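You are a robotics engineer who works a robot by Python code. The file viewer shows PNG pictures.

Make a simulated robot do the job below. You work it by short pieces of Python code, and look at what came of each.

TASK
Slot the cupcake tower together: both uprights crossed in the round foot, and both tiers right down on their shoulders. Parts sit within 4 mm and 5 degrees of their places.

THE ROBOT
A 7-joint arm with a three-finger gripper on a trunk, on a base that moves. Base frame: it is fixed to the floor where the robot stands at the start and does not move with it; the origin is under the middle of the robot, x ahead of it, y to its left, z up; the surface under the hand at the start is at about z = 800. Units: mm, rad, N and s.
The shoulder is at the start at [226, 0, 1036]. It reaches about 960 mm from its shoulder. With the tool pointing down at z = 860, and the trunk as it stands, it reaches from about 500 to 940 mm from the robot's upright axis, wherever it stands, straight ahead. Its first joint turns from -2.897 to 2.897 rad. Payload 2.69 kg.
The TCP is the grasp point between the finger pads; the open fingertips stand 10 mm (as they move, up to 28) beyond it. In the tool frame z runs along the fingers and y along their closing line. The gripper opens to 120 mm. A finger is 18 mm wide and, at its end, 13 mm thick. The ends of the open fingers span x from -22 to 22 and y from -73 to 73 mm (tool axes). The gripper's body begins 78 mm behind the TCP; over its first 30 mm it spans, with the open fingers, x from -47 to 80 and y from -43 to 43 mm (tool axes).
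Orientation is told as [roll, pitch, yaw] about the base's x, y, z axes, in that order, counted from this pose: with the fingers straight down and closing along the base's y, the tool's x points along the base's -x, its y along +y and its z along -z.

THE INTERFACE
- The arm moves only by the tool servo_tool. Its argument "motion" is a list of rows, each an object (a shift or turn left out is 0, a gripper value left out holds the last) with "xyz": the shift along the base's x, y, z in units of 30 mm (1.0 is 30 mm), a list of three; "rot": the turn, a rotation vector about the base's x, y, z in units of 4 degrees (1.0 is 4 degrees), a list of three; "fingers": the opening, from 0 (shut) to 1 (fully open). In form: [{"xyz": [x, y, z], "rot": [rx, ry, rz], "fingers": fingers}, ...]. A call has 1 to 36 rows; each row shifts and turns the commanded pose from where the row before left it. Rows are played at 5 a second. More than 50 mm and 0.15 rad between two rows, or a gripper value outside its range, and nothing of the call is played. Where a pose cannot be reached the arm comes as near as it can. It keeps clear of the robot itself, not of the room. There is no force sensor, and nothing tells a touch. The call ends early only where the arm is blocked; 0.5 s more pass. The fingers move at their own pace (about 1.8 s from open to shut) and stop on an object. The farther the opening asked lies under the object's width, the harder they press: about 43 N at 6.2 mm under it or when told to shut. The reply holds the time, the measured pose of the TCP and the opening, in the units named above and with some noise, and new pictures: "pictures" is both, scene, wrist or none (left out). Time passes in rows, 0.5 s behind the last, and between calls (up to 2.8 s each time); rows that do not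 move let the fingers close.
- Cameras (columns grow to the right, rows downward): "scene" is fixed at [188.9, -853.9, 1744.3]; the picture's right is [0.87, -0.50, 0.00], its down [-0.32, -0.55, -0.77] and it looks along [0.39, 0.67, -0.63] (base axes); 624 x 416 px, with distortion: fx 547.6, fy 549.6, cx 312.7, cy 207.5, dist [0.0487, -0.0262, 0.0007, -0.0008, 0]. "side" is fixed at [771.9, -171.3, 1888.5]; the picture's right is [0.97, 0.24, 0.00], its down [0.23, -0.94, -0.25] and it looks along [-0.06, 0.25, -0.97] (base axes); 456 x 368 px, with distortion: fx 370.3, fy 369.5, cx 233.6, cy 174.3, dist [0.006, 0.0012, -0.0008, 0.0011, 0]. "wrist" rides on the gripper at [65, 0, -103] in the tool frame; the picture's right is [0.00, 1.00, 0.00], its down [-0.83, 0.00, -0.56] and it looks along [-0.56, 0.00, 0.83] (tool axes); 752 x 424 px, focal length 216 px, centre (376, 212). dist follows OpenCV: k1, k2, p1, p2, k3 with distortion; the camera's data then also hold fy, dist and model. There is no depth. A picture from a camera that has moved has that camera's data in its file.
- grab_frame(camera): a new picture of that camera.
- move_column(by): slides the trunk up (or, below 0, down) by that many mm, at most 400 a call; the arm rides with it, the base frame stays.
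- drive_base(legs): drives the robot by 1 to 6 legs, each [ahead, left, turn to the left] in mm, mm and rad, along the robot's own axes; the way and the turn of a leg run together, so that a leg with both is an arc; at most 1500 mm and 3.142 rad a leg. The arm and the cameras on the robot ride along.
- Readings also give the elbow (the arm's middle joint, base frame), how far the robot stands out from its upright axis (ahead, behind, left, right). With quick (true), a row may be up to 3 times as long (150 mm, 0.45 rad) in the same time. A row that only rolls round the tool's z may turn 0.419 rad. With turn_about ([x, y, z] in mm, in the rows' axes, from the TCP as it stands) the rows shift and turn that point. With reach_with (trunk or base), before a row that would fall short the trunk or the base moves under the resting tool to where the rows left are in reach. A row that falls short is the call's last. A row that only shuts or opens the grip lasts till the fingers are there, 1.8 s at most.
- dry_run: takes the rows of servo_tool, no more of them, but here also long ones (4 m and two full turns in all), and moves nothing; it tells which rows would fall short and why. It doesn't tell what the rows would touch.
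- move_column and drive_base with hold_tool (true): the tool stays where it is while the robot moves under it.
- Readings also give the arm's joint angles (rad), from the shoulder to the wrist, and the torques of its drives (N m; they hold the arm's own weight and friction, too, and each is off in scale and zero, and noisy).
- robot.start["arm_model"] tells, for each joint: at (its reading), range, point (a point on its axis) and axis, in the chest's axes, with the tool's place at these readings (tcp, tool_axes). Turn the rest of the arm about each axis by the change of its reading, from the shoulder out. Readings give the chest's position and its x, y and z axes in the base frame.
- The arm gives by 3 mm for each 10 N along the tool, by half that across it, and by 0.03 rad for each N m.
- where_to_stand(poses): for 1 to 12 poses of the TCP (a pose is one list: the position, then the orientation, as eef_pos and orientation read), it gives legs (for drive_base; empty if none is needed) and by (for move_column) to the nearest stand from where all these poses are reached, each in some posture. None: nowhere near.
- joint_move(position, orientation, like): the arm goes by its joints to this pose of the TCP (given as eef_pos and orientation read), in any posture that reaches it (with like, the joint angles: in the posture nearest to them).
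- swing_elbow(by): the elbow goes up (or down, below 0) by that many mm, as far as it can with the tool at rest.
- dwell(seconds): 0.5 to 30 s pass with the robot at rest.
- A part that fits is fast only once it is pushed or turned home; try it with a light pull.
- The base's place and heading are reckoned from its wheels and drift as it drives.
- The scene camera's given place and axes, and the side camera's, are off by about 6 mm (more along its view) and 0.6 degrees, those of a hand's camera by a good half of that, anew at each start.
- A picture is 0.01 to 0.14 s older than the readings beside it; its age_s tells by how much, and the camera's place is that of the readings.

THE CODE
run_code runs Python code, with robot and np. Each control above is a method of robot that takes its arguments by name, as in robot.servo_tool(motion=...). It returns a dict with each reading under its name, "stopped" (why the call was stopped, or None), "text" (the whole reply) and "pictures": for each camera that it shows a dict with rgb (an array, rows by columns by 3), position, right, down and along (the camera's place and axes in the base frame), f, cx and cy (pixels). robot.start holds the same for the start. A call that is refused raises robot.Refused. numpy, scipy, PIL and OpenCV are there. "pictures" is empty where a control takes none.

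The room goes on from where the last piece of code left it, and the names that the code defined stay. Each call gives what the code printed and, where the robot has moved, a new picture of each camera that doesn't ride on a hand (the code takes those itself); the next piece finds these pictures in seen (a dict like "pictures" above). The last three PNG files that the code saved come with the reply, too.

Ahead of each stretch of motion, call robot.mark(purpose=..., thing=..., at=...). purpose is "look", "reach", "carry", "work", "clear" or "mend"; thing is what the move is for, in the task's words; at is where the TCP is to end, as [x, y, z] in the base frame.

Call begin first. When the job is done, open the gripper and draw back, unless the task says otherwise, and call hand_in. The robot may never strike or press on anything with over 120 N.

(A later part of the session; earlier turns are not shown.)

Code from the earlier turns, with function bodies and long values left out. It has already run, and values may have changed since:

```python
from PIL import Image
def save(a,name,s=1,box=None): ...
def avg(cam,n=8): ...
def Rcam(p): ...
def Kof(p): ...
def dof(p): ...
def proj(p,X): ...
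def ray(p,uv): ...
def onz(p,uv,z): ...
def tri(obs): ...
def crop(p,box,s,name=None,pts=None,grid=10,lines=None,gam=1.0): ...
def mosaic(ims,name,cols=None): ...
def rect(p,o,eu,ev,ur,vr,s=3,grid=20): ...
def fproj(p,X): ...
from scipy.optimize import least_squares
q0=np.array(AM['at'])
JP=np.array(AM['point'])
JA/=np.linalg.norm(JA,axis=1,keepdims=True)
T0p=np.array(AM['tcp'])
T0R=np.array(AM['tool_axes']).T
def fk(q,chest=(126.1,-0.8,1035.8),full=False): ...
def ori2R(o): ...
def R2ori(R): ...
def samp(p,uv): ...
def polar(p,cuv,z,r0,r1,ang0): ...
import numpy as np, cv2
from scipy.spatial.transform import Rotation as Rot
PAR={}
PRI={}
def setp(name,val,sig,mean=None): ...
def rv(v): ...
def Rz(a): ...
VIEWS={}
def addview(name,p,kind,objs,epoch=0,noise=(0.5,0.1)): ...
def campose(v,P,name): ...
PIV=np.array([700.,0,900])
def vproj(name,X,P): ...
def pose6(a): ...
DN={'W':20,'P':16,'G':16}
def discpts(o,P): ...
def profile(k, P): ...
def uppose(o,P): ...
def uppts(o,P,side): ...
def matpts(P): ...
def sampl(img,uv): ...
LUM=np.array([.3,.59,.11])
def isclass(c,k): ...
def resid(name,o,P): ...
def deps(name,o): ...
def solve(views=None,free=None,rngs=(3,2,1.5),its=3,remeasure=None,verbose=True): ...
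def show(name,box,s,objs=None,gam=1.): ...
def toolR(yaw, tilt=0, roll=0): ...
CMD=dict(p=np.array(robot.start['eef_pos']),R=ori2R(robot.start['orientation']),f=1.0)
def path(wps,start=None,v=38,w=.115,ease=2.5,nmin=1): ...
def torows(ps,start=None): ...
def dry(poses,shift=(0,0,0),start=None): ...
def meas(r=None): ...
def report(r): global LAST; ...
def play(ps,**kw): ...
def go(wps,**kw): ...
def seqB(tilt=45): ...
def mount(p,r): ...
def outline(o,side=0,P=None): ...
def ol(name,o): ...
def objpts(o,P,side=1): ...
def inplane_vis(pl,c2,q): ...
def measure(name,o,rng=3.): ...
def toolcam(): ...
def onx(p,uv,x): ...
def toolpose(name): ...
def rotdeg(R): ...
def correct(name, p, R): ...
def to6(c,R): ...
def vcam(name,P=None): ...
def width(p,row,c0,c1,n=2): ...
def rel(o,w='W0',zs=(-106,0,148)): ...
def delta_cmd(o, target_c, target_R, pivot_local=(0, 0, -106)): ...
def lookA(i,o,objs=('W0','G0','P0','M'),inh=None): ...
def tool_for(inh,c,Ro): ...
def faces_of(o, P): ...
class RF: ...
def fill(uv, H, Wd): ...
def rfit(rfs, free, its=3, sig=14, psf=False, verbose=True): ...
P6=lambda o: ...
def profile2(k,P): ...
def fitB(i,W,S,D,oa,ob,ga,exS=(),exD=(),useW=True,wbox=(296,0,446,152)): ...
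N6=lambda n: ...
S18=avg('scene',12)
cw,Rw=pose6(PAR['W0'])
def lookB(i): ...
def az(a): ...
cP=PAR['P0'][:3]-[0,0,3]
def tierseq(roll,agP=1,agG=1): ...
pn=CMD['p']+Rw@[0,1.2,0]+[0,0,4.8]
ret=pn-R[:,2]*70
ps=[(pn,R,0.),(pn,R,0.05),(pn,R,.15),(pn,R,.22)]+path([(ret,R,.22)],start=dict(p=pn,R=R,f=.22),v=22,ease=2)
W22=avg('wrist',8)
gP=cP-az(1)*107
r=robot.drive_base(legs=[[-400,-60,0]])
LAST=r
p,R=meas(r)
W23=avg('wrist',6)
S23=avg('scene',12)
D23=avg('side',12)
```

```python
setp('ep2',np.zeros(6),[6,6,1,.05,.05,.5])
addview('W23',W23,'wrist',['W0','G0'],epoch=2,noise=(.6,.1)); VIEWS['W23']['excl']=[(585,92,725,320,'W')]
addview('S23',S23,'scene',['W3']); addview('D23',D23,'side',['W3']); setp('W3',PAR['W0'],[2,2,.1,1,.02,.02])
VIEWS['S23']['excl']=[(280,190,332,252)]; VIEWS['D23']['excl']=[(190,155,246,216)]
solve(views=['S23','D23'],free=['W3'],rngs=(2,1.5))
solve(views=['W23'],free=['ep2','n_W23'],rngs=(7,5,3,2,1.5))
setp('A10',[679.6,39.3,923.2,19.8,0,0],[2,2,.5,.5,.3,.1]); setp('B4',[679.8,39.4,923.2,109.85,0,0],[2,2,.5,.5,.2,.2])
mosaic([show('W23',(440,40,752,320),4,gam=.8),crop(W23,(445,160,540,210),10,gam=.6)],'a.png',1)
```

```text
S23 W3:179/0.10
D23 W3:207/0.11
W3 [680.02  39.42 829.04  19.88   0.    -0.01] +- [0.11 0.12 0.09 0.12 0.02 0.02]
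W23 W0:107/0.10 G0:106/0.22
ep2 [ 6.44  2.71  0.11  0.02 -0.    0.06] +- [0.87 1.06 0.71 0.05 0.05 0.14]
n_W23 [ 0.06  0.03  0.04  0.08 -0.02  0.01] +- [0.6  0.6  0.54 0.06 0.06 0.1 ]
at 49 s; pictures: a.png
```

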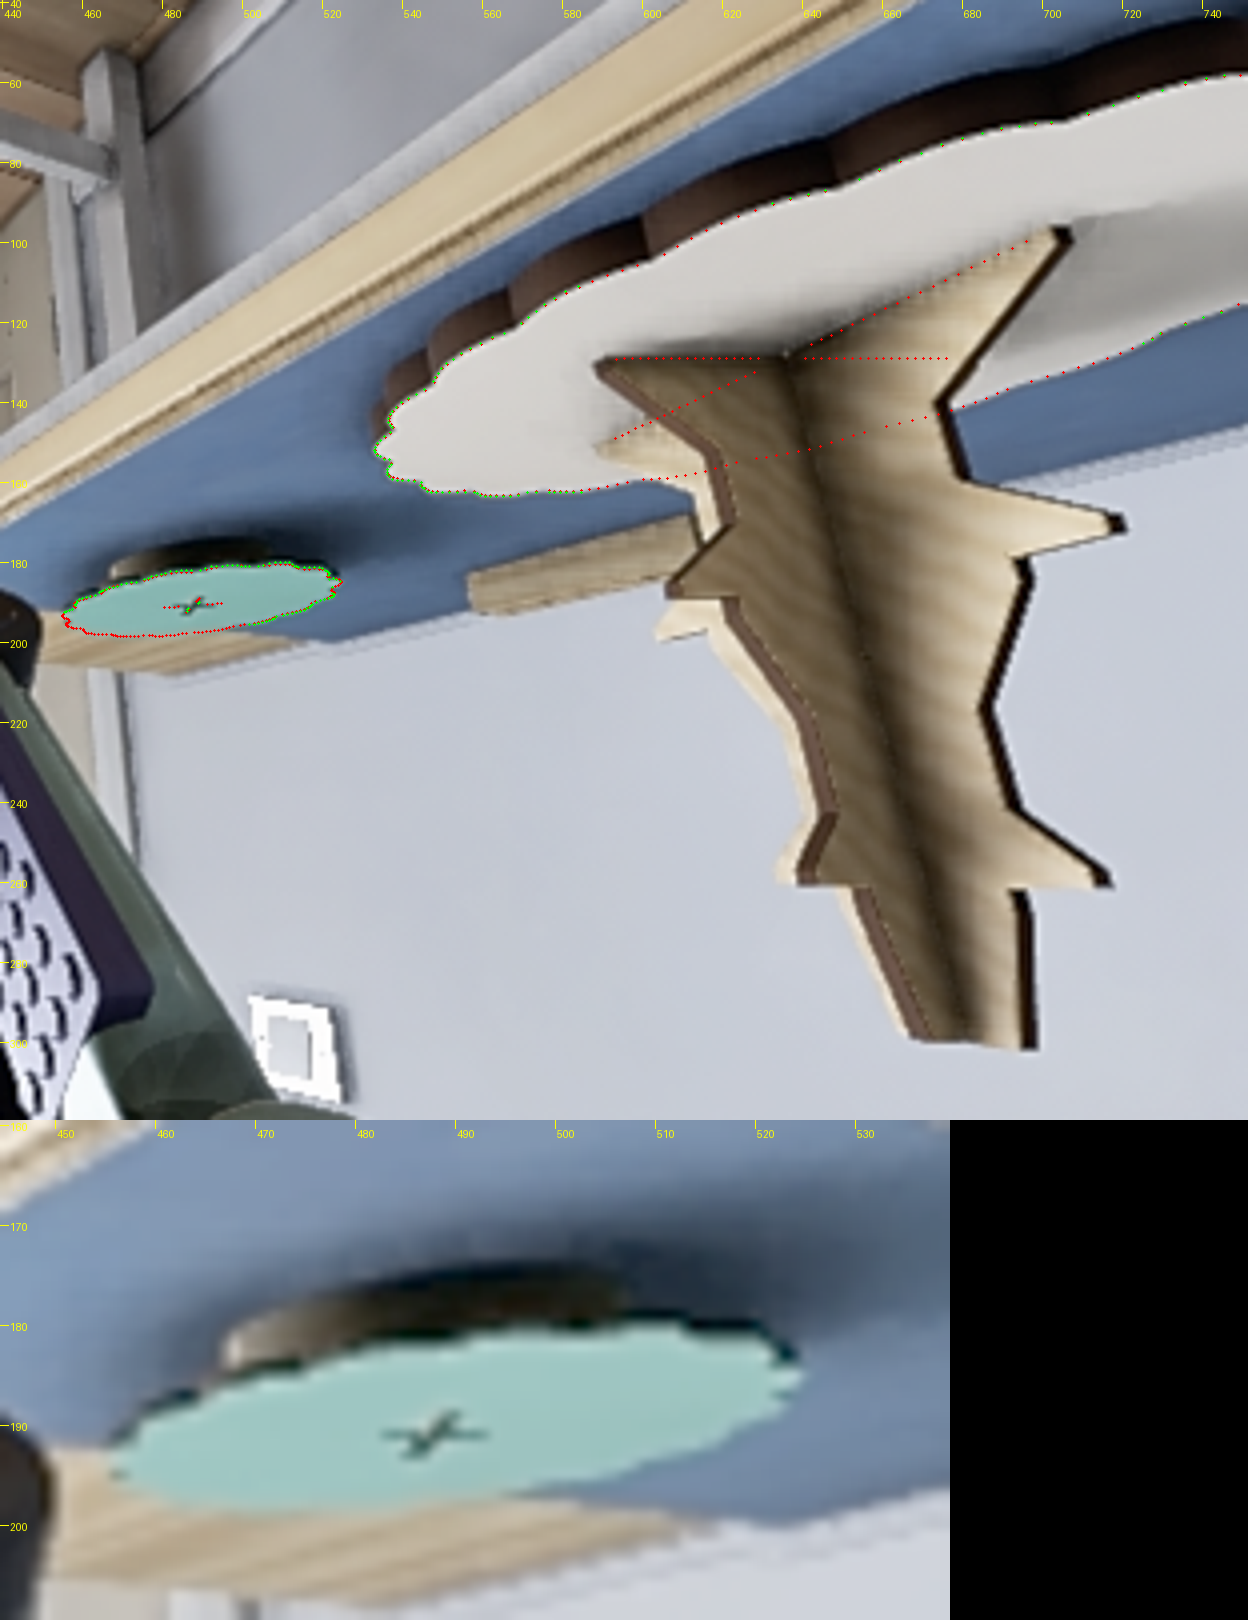

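```python
def w2c(p,R):
    e=PAR['ep2']; Re=rv(np.radians(e[3:6])); return Re.T@(np.array(p,float)-e[:3]-PIV)+PIV,Re.T@R
def jac(q,chest):
    R=np.eye(3); t=np.zeros(3); A=[];Pp=[]
    for i in range(7):
        Pp.append(R@JP[i]+t+chest); A.append(R@JA[i]); Ri=rv(JA[i]*(q[i]-q0[i])); t=R@(JP[i]-Ri@JP[i])+t; R=R@Ri
    p=R@T0p+t+chest; return p,R@T0R,np.array([np.r_[np.cross(a,p-b)/300,a] for a,b in zip(A,Pp)]).T,np.array(Pp)
def simik(ps,q,chest):
    out=[]; q=np.array(q,float)
    for p,R,_ in ps:
        for it in range(15):
            a,b,J,Pp=jac(q,chest); e=np.r_[(p-a)/300,Rot.from_matrix(R@b.T).as_rotvec()]
            dq=J.T@np.linalg.solve(J@J.T+1e-4*np.eye(6),e); q=q+dq*min(1,.05/abs(dq).max())
        out.append(np.r_[q,Pp[3]])
    return np.array(out)
ch=np.array(LAST['chest position'])
for roll in (90,-90):
    s=[w2c(*x) for x in tierseq(roll)]; st=dict(CMD); q=LAST['joint angles']; print(roll)
    for x in s:
        ps=path([x],start=st,v=15,w=.05,ease=0); o=simik(ps,q,ch); q=o[-1,:7]; st=dict(p=x[0],R=x[1],f=0); print('  ',o[-1])
    dry(s)
```

```text
90
   [ -1.85   0.75   1.37   1.82  -1.33  -0.47   2.09 -39.55 189.14 778.49]
   [ -1.65   0.8    1.3    1.66  -1.31  -0.39   2.06  10.4  205.72 793.32]
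   [ -1.53   1.13   1.02   1.74  -1.29  -0.57   1.69  41.87 269.49 898.32]
   [ -1.37   1.04   1.03   2.18  -0.86  -0.78   1.2   91.37 245.51 870.56]
   [ -1.62   0.74   1.43   2.15  -0.79  -0.51   1.51  20.62 184.68 772.73]
   [ -1.85   0.76   1.56   2.27  -0.89  -0.49   1.56 -36.56 187.87 776.86]
   [  -1.59   -0.18    2.08    2.16    0.7    -0.89    1.18   29.81 -141.1   685.01]
   [  -1.78   -0.35    2.11    1.99    0.62   -0.73    1.35   55.61 -193.3   704.57]
   [  -2.04   -0.79    2.39    2.11    0.5    -0.99    1.83  142.58 -293.99  800.28]
   [  -2.8    -0.97    2.2     2.14   -0.41   -1.67    2.34  297.29 -138.34  849.69]
   [  -2.71   -0.81    2.07    2.16   -0.54   -1.56    2.41  256.41 -146.93  799.03]
   [  -2.74   -0.76    1.99    2.32   -0.63   -1.71    2.36  247.46 -134.39  785.64]
every row is in reach
-90
   [ -1.85   1.26   1.77   1.82  -2.24   0.04  -0.55 -64.28 274.79 919.07]
   [ -1.68   1.23   1.72   1.66  -2.25   0.05  -0.55  -4.25 277.96 912.35]
   [  -1.69    1.69    1.56    1.74   -2.51    0.02   -0.76   -9.28  297.23 1079.82]
   [  -1.6     2.01    1.61    2.18   -2.72    0.39   -0.81   22.25  265.55 1188.18]
   [  -1.53    1.61    1.91    2.15   -2.36    0.5    -0.69   46.85  296.44 1040.61]
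   [  -1.69    1.6     1.92    2.27   -2.29    0.46   -0.7   -13.85  299.74 1036.43]
   [ -0.57   1.35   1.91   2.16  -2.92   1.65  -0.16 308.85  98.09 946.52]
   [ -0.55   1.36   1.88   1.99  -2.94   1.49  -0.18 312.97  91.73 949.88]
   [  -0.6     1.64    1.49    2.11   -3.25    1.48    0.03  312.65  112.75 1064.53]
   [  -1.53    1.65    1.44    2.14   -3.46    0.38    0.19   46.17  294.98 1069.98]
   [ -1.53   1.45   1.54   2.16  -3.29   0.38   0.25  45.82 294.26 995.49]
   [ -1.74   1.47   1.56   2.32  -3.31   0.34   0.25 -30.15 296.92 998.92]
every row is in reach
at 49 s; pictures: scene, side
```

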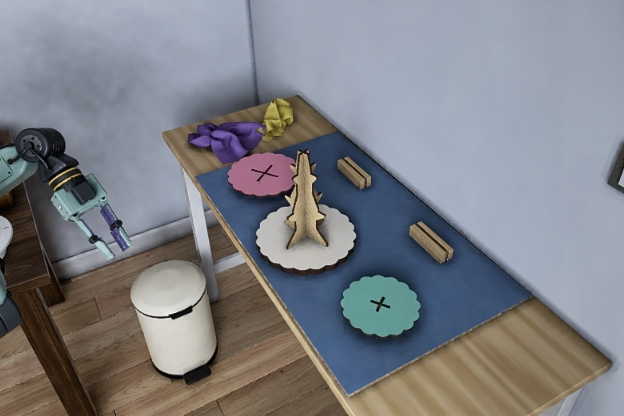

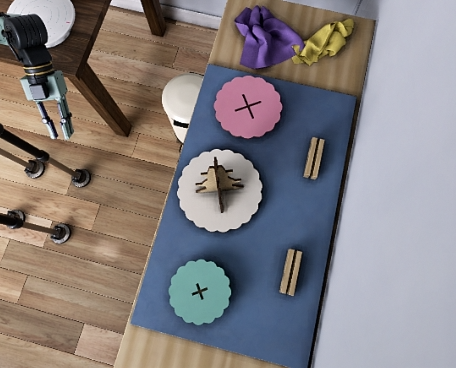

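```python
RP=toolR(1.1,85,-90)
tipP=cP-az(1.1)*(99-23)+[0,0,-1.0]; gP=tipP-RP[:,2]*28; preP=gP-RP[:,2]*50+[0,0,2]
print(gP,preP)
a1=w2c(preP-RP[:,2]*55+[0,-25,18],toolR(-4,82,-82)); a2=w2c(preP,RP)
ps=path([(a1[0],a1[1],.17),(a2[0],a2[1],.17)],v=36,w=.125); print(len(ps),robot.dry_run(motion=torows(ps))['text'])
robot.mark(purpose='reach',thing='lower (pink) tier',at=[float(x) for x in w2c(gP,RP)[0]])
r=play(ps)
W24=avg('wrist',8); S24=avg('scene',12); D24=avg('side',12)
Image.fromarray(W24['rgb']).resize((1504,848),Image.LANCZOS).rotate(90,expand=True).save('w.png')
```

```text
[596.61 308.01 840.65] [546.81 307.06 847.  ]
23 every row is in reach
t 54.0 pos [540.4 304.7 847.4] err [-0.25  0.21  0.61] rot err deg [-0.21  0.25 -0.17] grip 21.2 stopped None
  q [-1.667, 0.552, 1.051, 1.792, -1.227, -0.679, -0.958] tq [2.08, 13.12, -7.57, 6.5, -0.7, 1.54, 0.03] elbow [8.3, 140.9, 738.5] chest [-103.2, -61.8, 1036.0] base [-226.5, -60.3, 0.002]
at 54 s; pictures: scene, side, w.png
```

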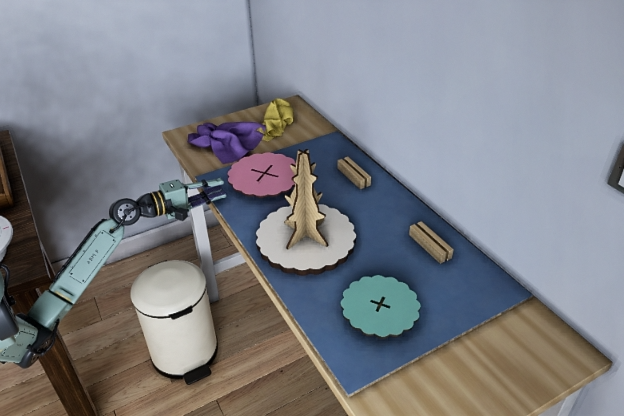

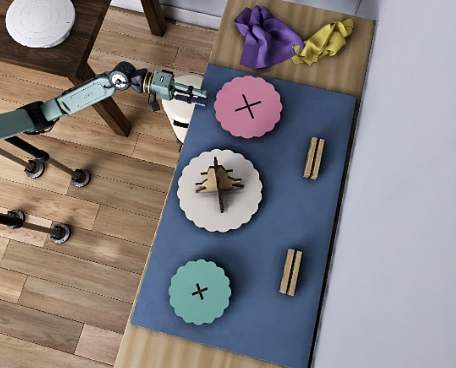

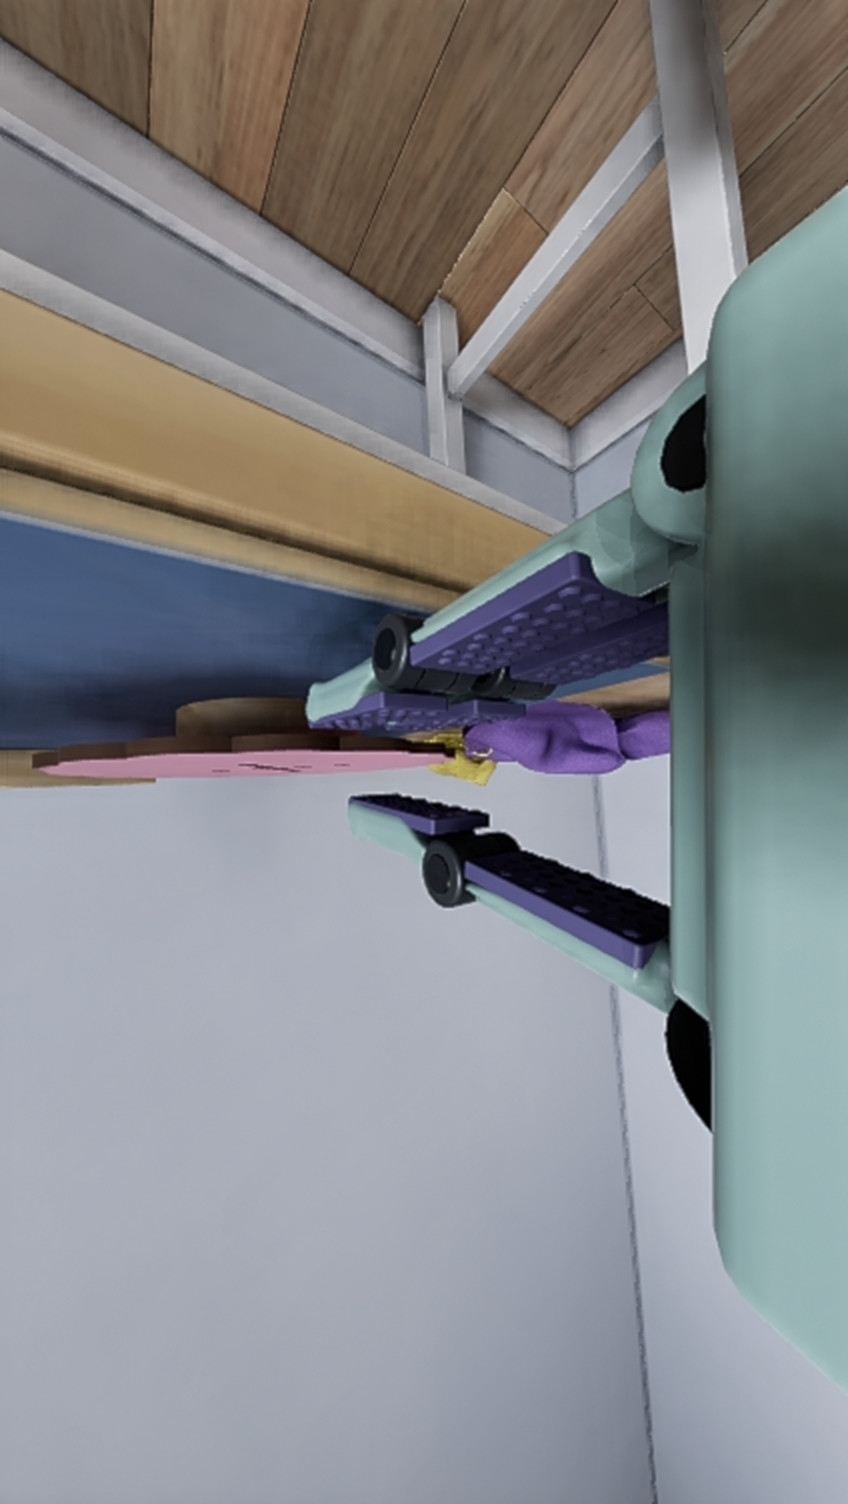

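```python
addview('W24',W24,'wrist',['P0'],epoch=2,noise=(1.,.1))
f24=RF('W24',['P0'],(355,8,398,236),ss=4,excl=[(340,150,364,240)])
rfit([f24],[('n_W24',range(6),[.8,.8,.8,.25,.25,.25])],its=4,rob=50,verbose=False)
rfit([f24],[N6('W24'),('sl_P',[2],.3)],its=3,rob=15)
tp,tR=toolpose('W24'); print('tool',tp,tp-preP,rotdeg(tR@RP.T))
rot=lambda im:im.rotate(-90,expand=True)
th=np.linspace(0,2*np.pi,60)
ring=[vproj('W24',np.c_[700.5+50*np.cos(th),310+50*np.sin(th),0*th+z],PAR) for z in (810.5,836)]
edge=[vproj('W24',np.array([[535,y,810.5] for y in (240,300,380)]),PAR)]
mosaic([rot(i) for i in f24.pic(6,gam=.6)]+[rot(crop(W24,(345,8,500,236),6,lines=ring+edge,gam=.7,grid=0))],'a.png',1)
```

```text
W24:2.7 last step 0.16
n_W24 [ 0.41 -0.24  2.72  0.28  0.12 -0.13] +- [0.1  0.2  0.07 0.01 0.02 0.05]
sl_P [5.65] +- [0.04]
tool [546.21 306.65 850.78] [-0.6  -0.4   3.78] [ 0.25  0.19 -0.32]
at 54 s; pictures: a.png
```

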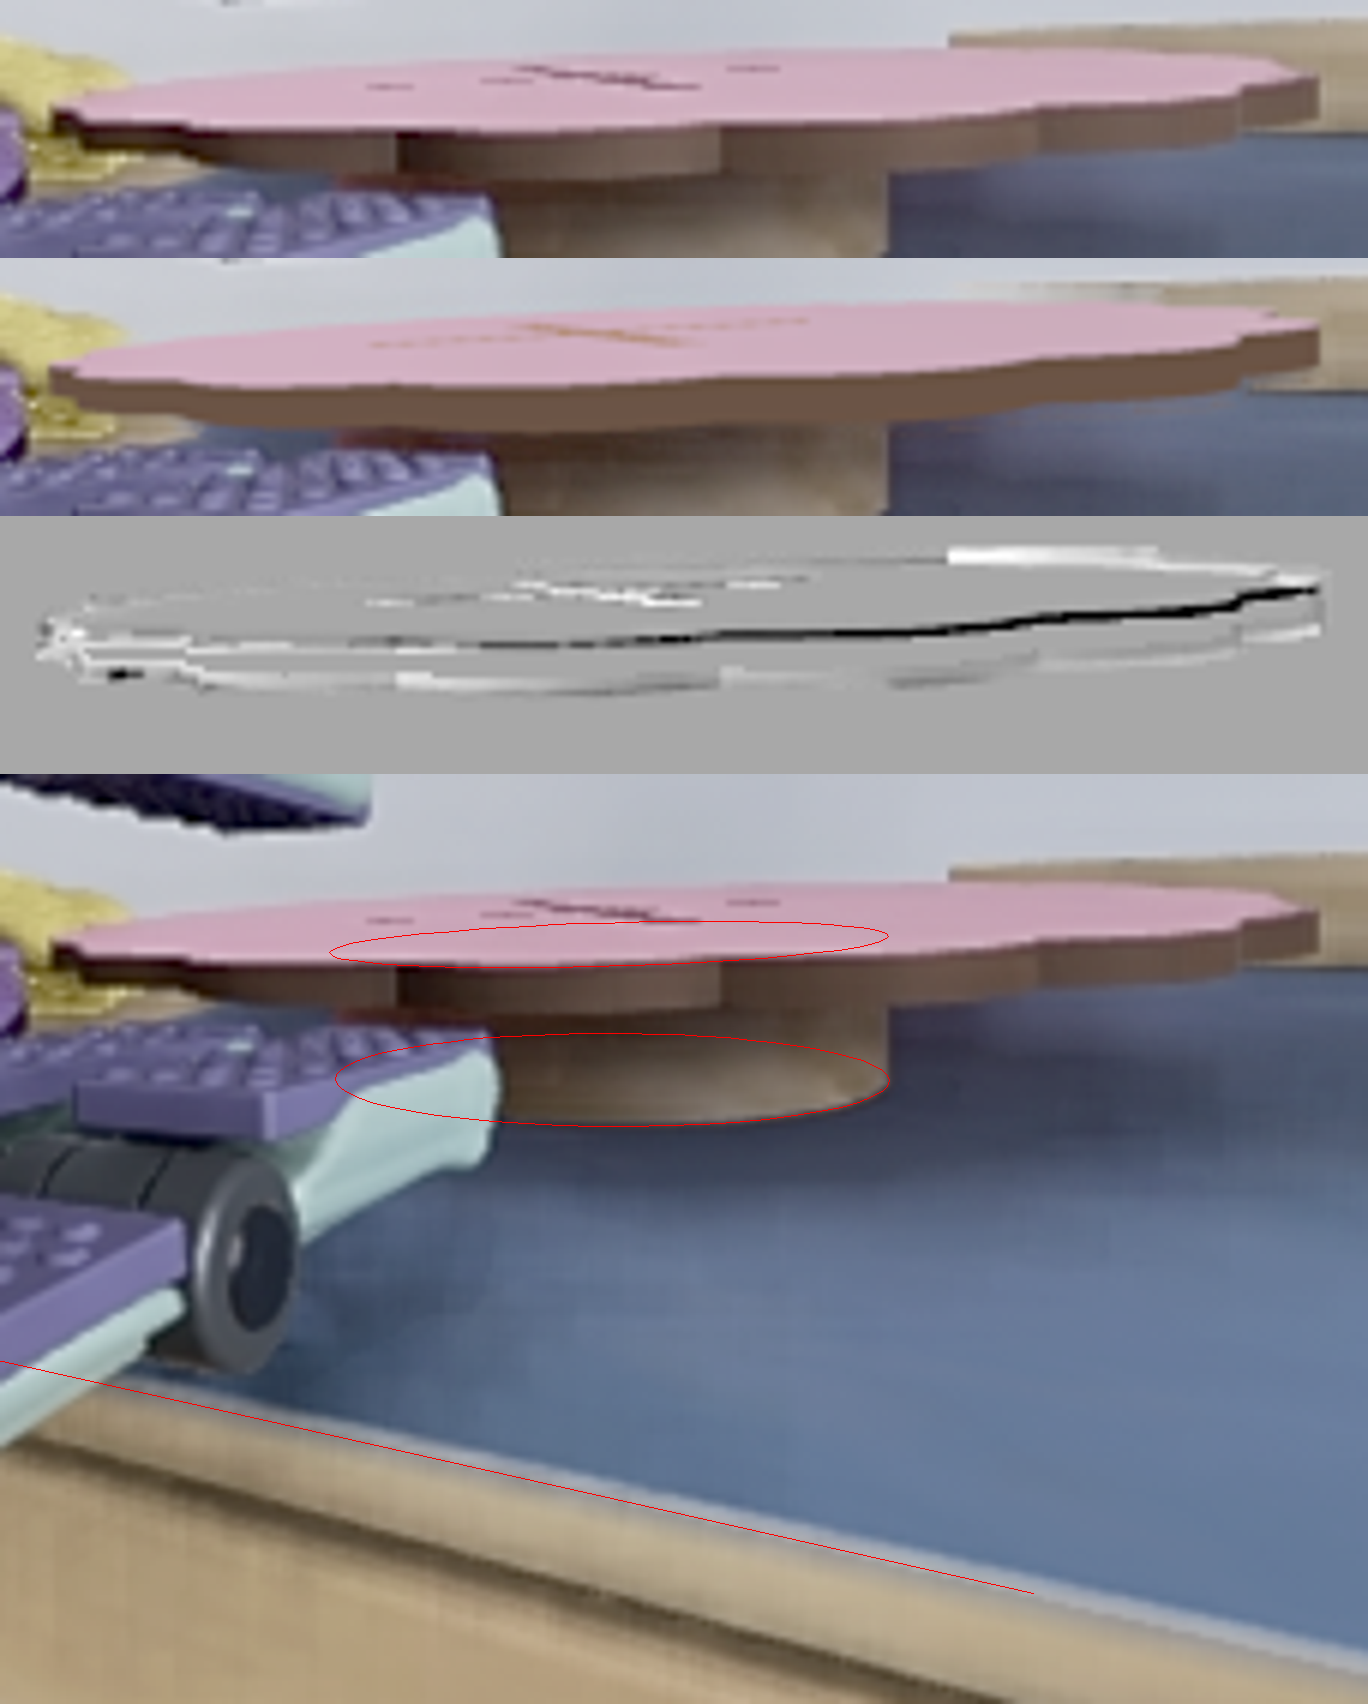

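```python
def rimpts(name,o,rows,rng=4):
    # the rim's upper and lower borders along the near side, found per image row
    v=VIEWS[name]; k=o[0]; N=DN[k]; R,dep,_=PAR['sh_'+k]; th=np.linspace(0,2*np.pi,1440); r=R-dep*(1-np.abs(np.cos(N*th/2)))
    return np.c_[r*np.cos(th),r*np.sin(th),0*th]
def nearcols(name,o,rows,dz):
    c,Ro=pose6(PAR[o]); X=(rimpts(name,o,rows)+[0,0,dz])@Ro.T+c; uv=vproj(name,X,PAR); cc=campose(VIEWS[name],PAR,name)[0]; d=np.linalg.norm(X-cc,axis=1); out=[]
    for r_ in rows:
        i=np.where((uv[:-1,1]-r_)*(uv[1:,1]-r_)<=0)[0]
        if len(i)==0: out.append(np.nan); continue
        i=i[np.argmin(d[i])]; a=(r_-uv[i,1])/(uv[i+1,1]-uv[i,1]+1e-12); out.append(uv[i,0]+a*(uv[i+1,0]-uv[i,0]))
    return np.array(out)
def coledge(W,row,c0,sign,rng=3,ch=LUM):
    a=W['rgb'][row-1:row+2].astype(float).mean(0)@ch; g=sign*np.diff(a); i0=int(round(c0)); i=i0-rng+np.argmax(g[i0-rng:i0+rng]); w=np.clip(g[i-1:i+2],0,None); return (w*(np.arange(i-1,i+2)+.5)).sum()/w.sum(),g[i]
rows=np.arange(26,222,6); top=nearcols('W24','P0',rows,0)
mt=np.array([coledge(W24,r_,c,-1)[0] for r_,c in zip(rows,top)]); print((mt-top))
f24=RF('W24',['P0'],(355,8,398,236),ss=4,excl=[(340,150,364,240)])
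mrows=np.arange(12,200,12)
def matcols(name,rows):
    uv=vproj(name,matpts(PAR)[0][:40],PAR); ok=(uv[:,1]>-100)&(uv[:,1]<400)&(np.abs(uv[:,0]-376)<400); uv=uv[ok]; o=np.argsort(uv[:,1]); return np.interp(rows,uv[o,1],uv[o,0])
mc=matcols('W24',mrows); mm=np.array([coledge(W24,r_,c,1,6,np.array([1,0,0.]))[0] for r_,c in zip(mrows,mc)]); print(mm-mc)
n0=PAR['n_W24'].copy()
def fres(x):
    PAR['n_W24'][:]=x; return np.r_[(nearcols('W24','P0',rows,0)-mt)/.3,(matcols('W24',mrows)-mm)/1.5,(x-np.r_[n0[:2],0,0,0,n0[5]])/[.3,.3,3,.15,.15,.1]]
s=least_squares(fres,n0,loss='soft_l1',diff_step=None,x_scale=[1,1,1,.2,.2,.2]); PAR['n_W24'][:]=s.x; print(s.x,(nearcols('W24','P0',rows,0)-mt),matcols('W24',mrows)-mm)
tp,tR=toolpose('W24'); print('tool',tp,tp-preP,rotdeg(tR@RP.T))
```

```text
[1.58 1.53 1.34 1.44 1.24 1.07 1.13 1.1  1.04 1.04 1.08 1.   0.86 0.86 0.81 0.75 0.81 0.7  0.5  0.5  0.63 0.6  0.42 0.33 0.5  0.26 0.13 0.   0.02
 0.21 0.19 0.17 0.17]
[-2.2  -1.97 -2.13 -2.25 -2.33 -2.08 -2.21 -2.31 -2.13 -2.22 -2.52 -2.48 -2.21 -2.35 -2.04 -1.96]
[-1.48 -0.22  1.93  0.06 -0.43 -0.12] [ 0.07 -0.09  0.05 -0.09  0.06  0.18  0.08  0.01 -0.   -0.07 -0.16 -0.13 -0.03 -0.08 -0.07  0.   -0.12 -0.07  0.07  0.01 -0.18 -0.19 -0.05 -0.
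 -0.12  0.07  0.16  0.23  0.16 -0.11 -0.03  0.01 -0.06] [0.46 0.24 0.4  0.53 0.62 0.37 0.5  0.62 0.44 0.54 0.84 0.81 0.55 0.69 0.39 0.31]
tool [544.36 306.67 850.69] [-2.44 -0.39  3.69] [ 0.03 -0.36 -0.31]
at 54 s; pictures: none, as the robot has not moved
```

```python
dp=gP-tp+[-.8,0,.3]; print(dp)
Rn=rv(np.radians([-.1,.1,.2]))@CMD['R']
ps=path([(CMD['p']+dp*[.4,.4,.75],Rn),(CMD['p']+dp,Rn)],v=14,ease=2); ps=[(a,b,.13) for a,b,_ in ps]
r=play(ps)
W25=avg('wrist',8); S25=avg('scene',12); D25=avg('side',12)
addview('W25',W25,'wrist',['P0'],epoch=2,noise=(1.,.1)); PAR['n_W25'][:]=[-.7,-.2,1.9,.06,-.3,-.1]
def rimfit(name,o,rows,W,rng=4,mrows=None):
    n0=PAR['n_'+name].copy()
    for it in range(2):
        top=nearcols(name,o,rows,0); ok=np.isfinite(top); rr=rows[ok]; m=np.array([coledge(W,r_,c,-1,rng) for r_,c in zip(rr,top[ok])]); rr=rr[m[:,1]>15]; m=m[m[:,1]>15,0]
        if mrows is not None: mm=np.array([coledge(W,r_,c,1,8,np.array([1,0,0.]))[0] for r_,c in zip(mrows,matcols(name,mrows))])
        def fres(x):
            PAR['n_'+name][:]=x; return np.r_[np.nan_to_num(nearcols(name,o,rr,0)-m)/.3,(matcols(name,mrows)-mm)/2 if mrows is not None else [],(x-n0)/[.7,.7,2,.15,.15,.1]]
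        s=least_squares(fres,PAR['n_'+name].copy(),loss='soft_l1',x_scale=[1,1,1,.2,.2,.2]); e=fres(s.x)
    print(name,s.x,'n',len(rr),'rms',(e[:len(rr)]*.3).std())
rimfit('W25','P0',np.arange(8,150,5),W25)
tp,tR=toolpose('W25'); print('tool',tp,tp-gP,rotdeg(tR@RP.T))
c_,R_=pose6(PAR['P0']); L=[vproj('W25',(rimpts('W25','P0',0)+[0,0,dz])@R_.T+c_,PAR) for dz in (0,-6)]
mosaic([rot(crop(W25,(320,0,500,300),4,gam=.7,grid=0)),rot(crop(W25,(320,0,500,300),4,lines=L,gam=.7,grid=0))],'a.png',1)
mosaic([crop(D25,(165,65,290,145),6),crop(S25,(170,140,310,225),6)],'b.png')
```

```text
[51.44  1.35 -9.75]
t 55.6 pos [591.7 306.  836.7] err [-0.4   0.17 -0.34] rot err deg [-0.11 -0.02  0.2 ] grip 15.2 stopped None
  q [-1.504, 0.62, 1.009, 1.648, -1.211, -0.576, -0.97] tq [2.5, 16.41, -8.13, 6.4, -0.7, 1.52, 0.05] elbow [38.6, 159.4, 754.6] chest [-103.2, -61.8, 1036.0] base [-226.5, -60.3, 0.002]
W25 [-0.7  -0.38  2.18  0.15 -0.16 -0.11] n 29 rms 0.12853918078705337
tool [596.15 308.08 840.38] [-0.46  0.07 -0.27] [ 0.05 -0.14  0.1 ]
at 56 s; pictures: scene, side, a.png, b.png
```

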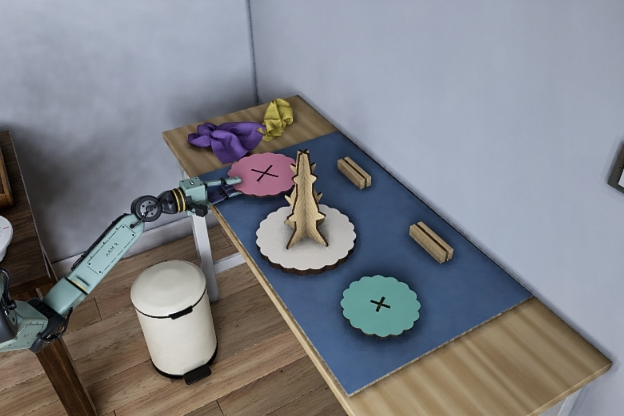

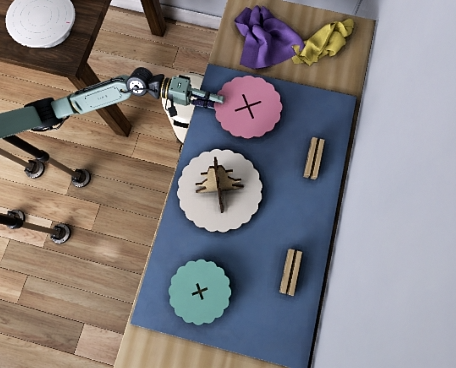

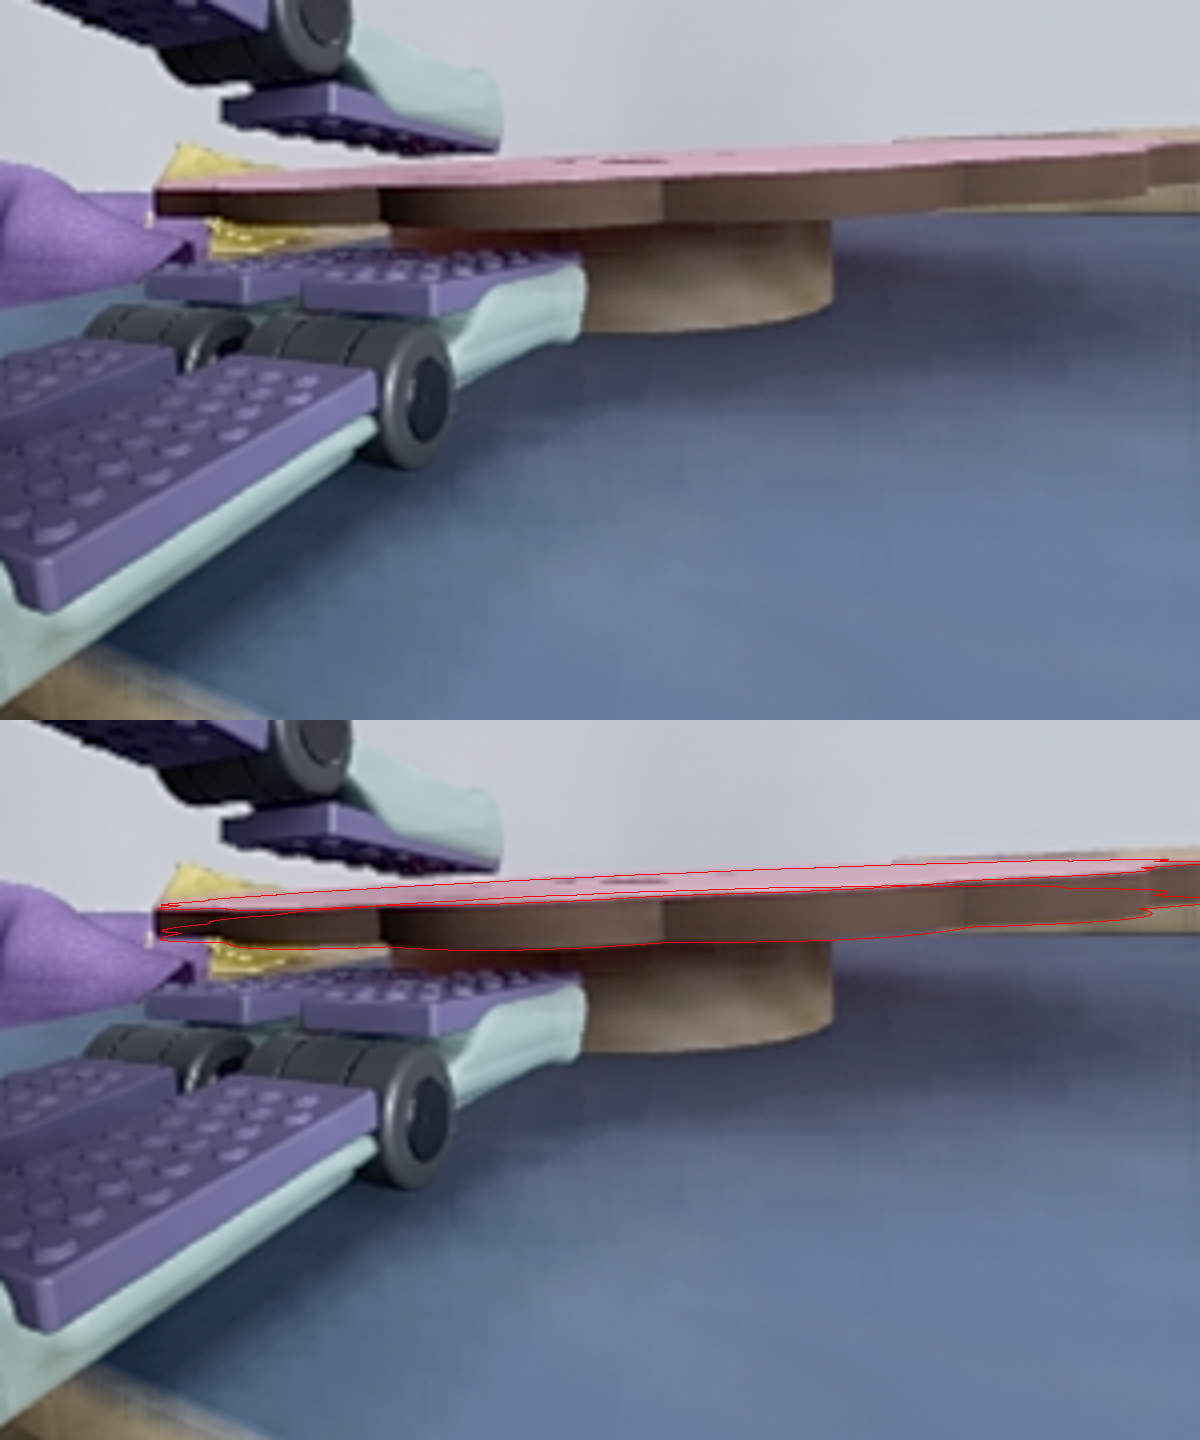

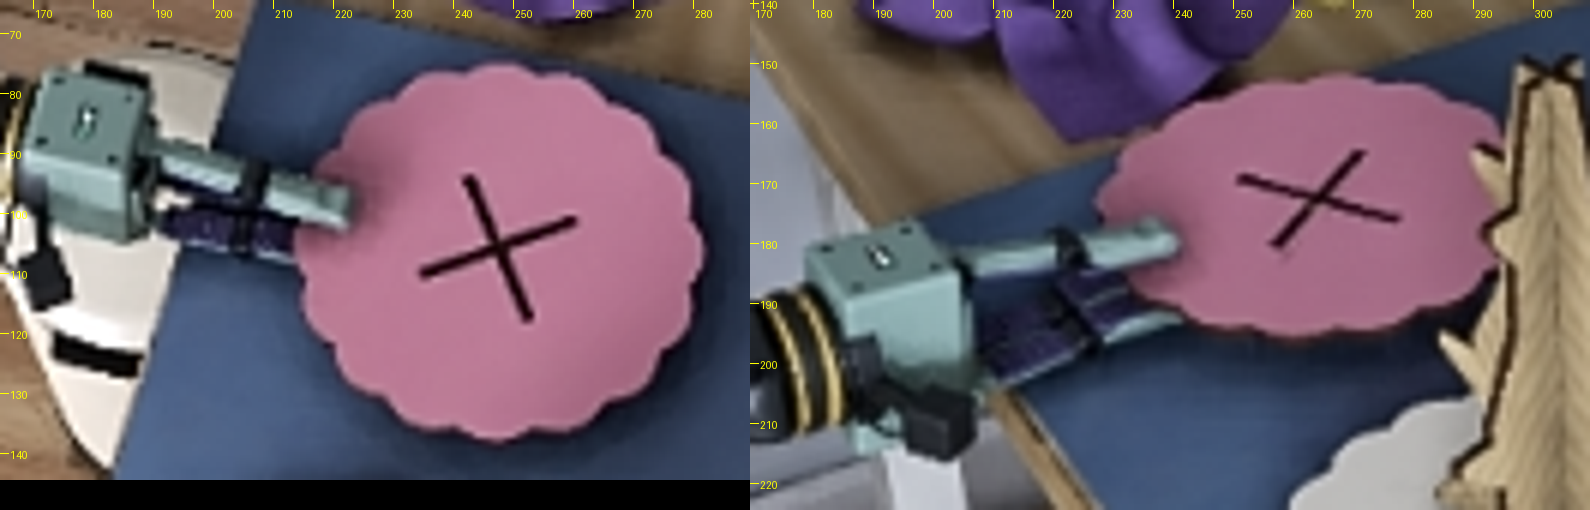

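```python
def about_tip(p,R,dR,dz=0):
    tip=p+R[:,2]*28; R2=dR@R; return tip+[0,0,dz]-R2[:,2]*28,R2
lat=az(91.1)
p0,R0=CMD['p'].copy(),CMD['R'].copy()
ps=[about_tip(p0,R0,rv(-lat*np.radians(a)),dz)+(0.,) for a,dz in ((.5,.5),(1.5,1.2),(2.5,1.5),(2.5,1.5))]
print(ps[-1][1][:,2])
r=play(ps)
W26=avg('wrist',8)
mosaic([rot(crop(W26,(320,0,500,300),4,gam=.7,grid=0))],'a.png',1)
```

```text
[ 1.    0.02 -0.05]
t 56.6 pos [593.  305.5 838.5] err [ 0.99 -0.33  1.17] rot err deg [ 0.19 -0.55  0.09] grip 5.7 stopped None
  q [-1.517, 0.609, 1.026, 1.634, -1.306, -0.52, -0.871] tq [1.85, 14.25, -7.18, 5.16, -0.53, 0.72, 0.01] elbow [38.6, 158.2, 750.1] chest [-103.3, -61.9, 1036.0] base [-226.5, -60.3, 0.002]
at 57 s; pictures: scene, side, a.png
```

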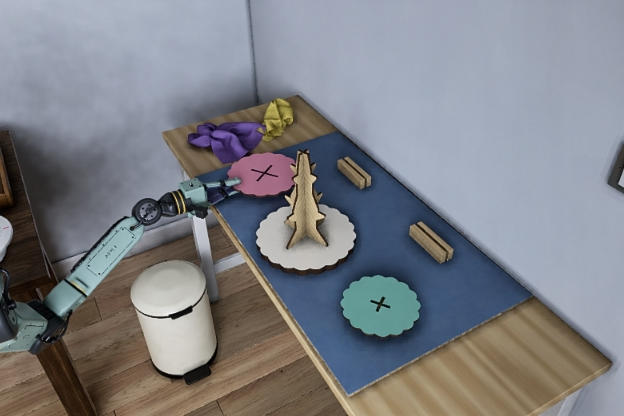

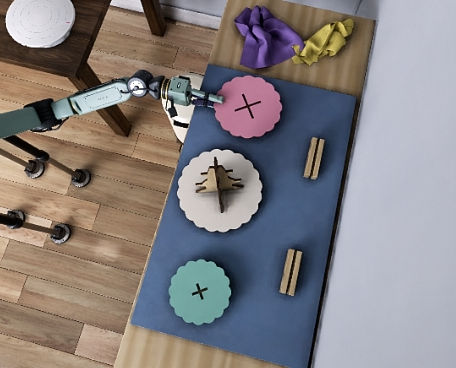

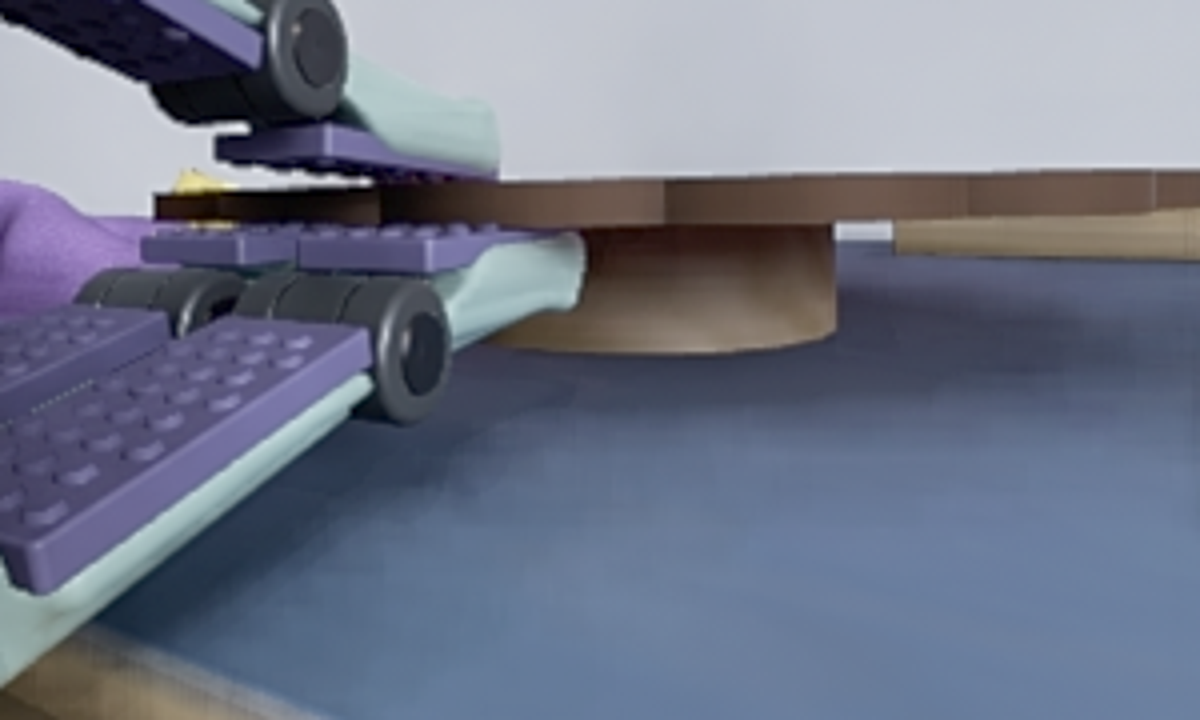

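```python
tp25,tR25=toolpose('W25'); off=tp25-(p0); print('world minus command',off)
cPt=PAR['P0'][:3]; dP=(cPt-tp25); rP=dP@az(1.2); sP=dP@az(91.2); print(rP,sP)
rotP=19.85-PAR['P0'][3]
def tierpose(c,a,r_,s_,tilt=90,off=off):
    return np.array(c,float)-az(a)*r_-az(a+90)*s_-off,toolR(a-.1,tilt,-90)
aP=1.2+rotP
wps=[tierpose((700.5,310,875),1.2,rP,sP,89.5),tierpose((696,255,1055),-3,rP,sP),tierpose((688,165,1106),-8,rP,sP),tierpose((679.7,39.4,1094),aP,rP,sP,off=np.array([5.,2.3,2.5]))]
ps=path(wps,v=30,w=.08,ease=3); print(len(ps),robot.dry_run(motion=torows(ps))['text'])
robot.mark(purpose='carry',thing='lower (pink) tier',at=[float(wps[-1][0][0]),float(wps[-1][0][1]),924])
r=play(ps)
W27=avg('wrist',8); S27=avg('scene',12); D27=avg('side',16)
mosaic([rot(crop(W27,(250,0,600,340),4,gam=.8,grid=0))],'a.png',1)
mosaic([crop(D27,(155,110,285,240),6),crop(S27,(220,90,380,280),5)],'b.png')
```

```text
world minus command [4.05 2.25 3.34]
104.35105387936859 -0.2570180451273035
18 every row is in reach
t 60.7 pos [ 573.    62.5 1092. ] err [-0.42  0.27  0.5 ] rot err deg [ 0.26 -0.14 -0.19] grip 5.7 stopped None
  q [-1.26, 0.899, 0.901, 2.178, -0.862, -0.883, -1.792] tq [2.23, 16.81, -9.78, 1.56, 0.18, 2.16, 0.17] elbow [112.4, 211.1, 830.9] chest [-103.1, -61.7, 1036.7] base [-226.5, -60.3, 0.002]
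at 61 s; pictures: scene, side, a.png, b.png
```

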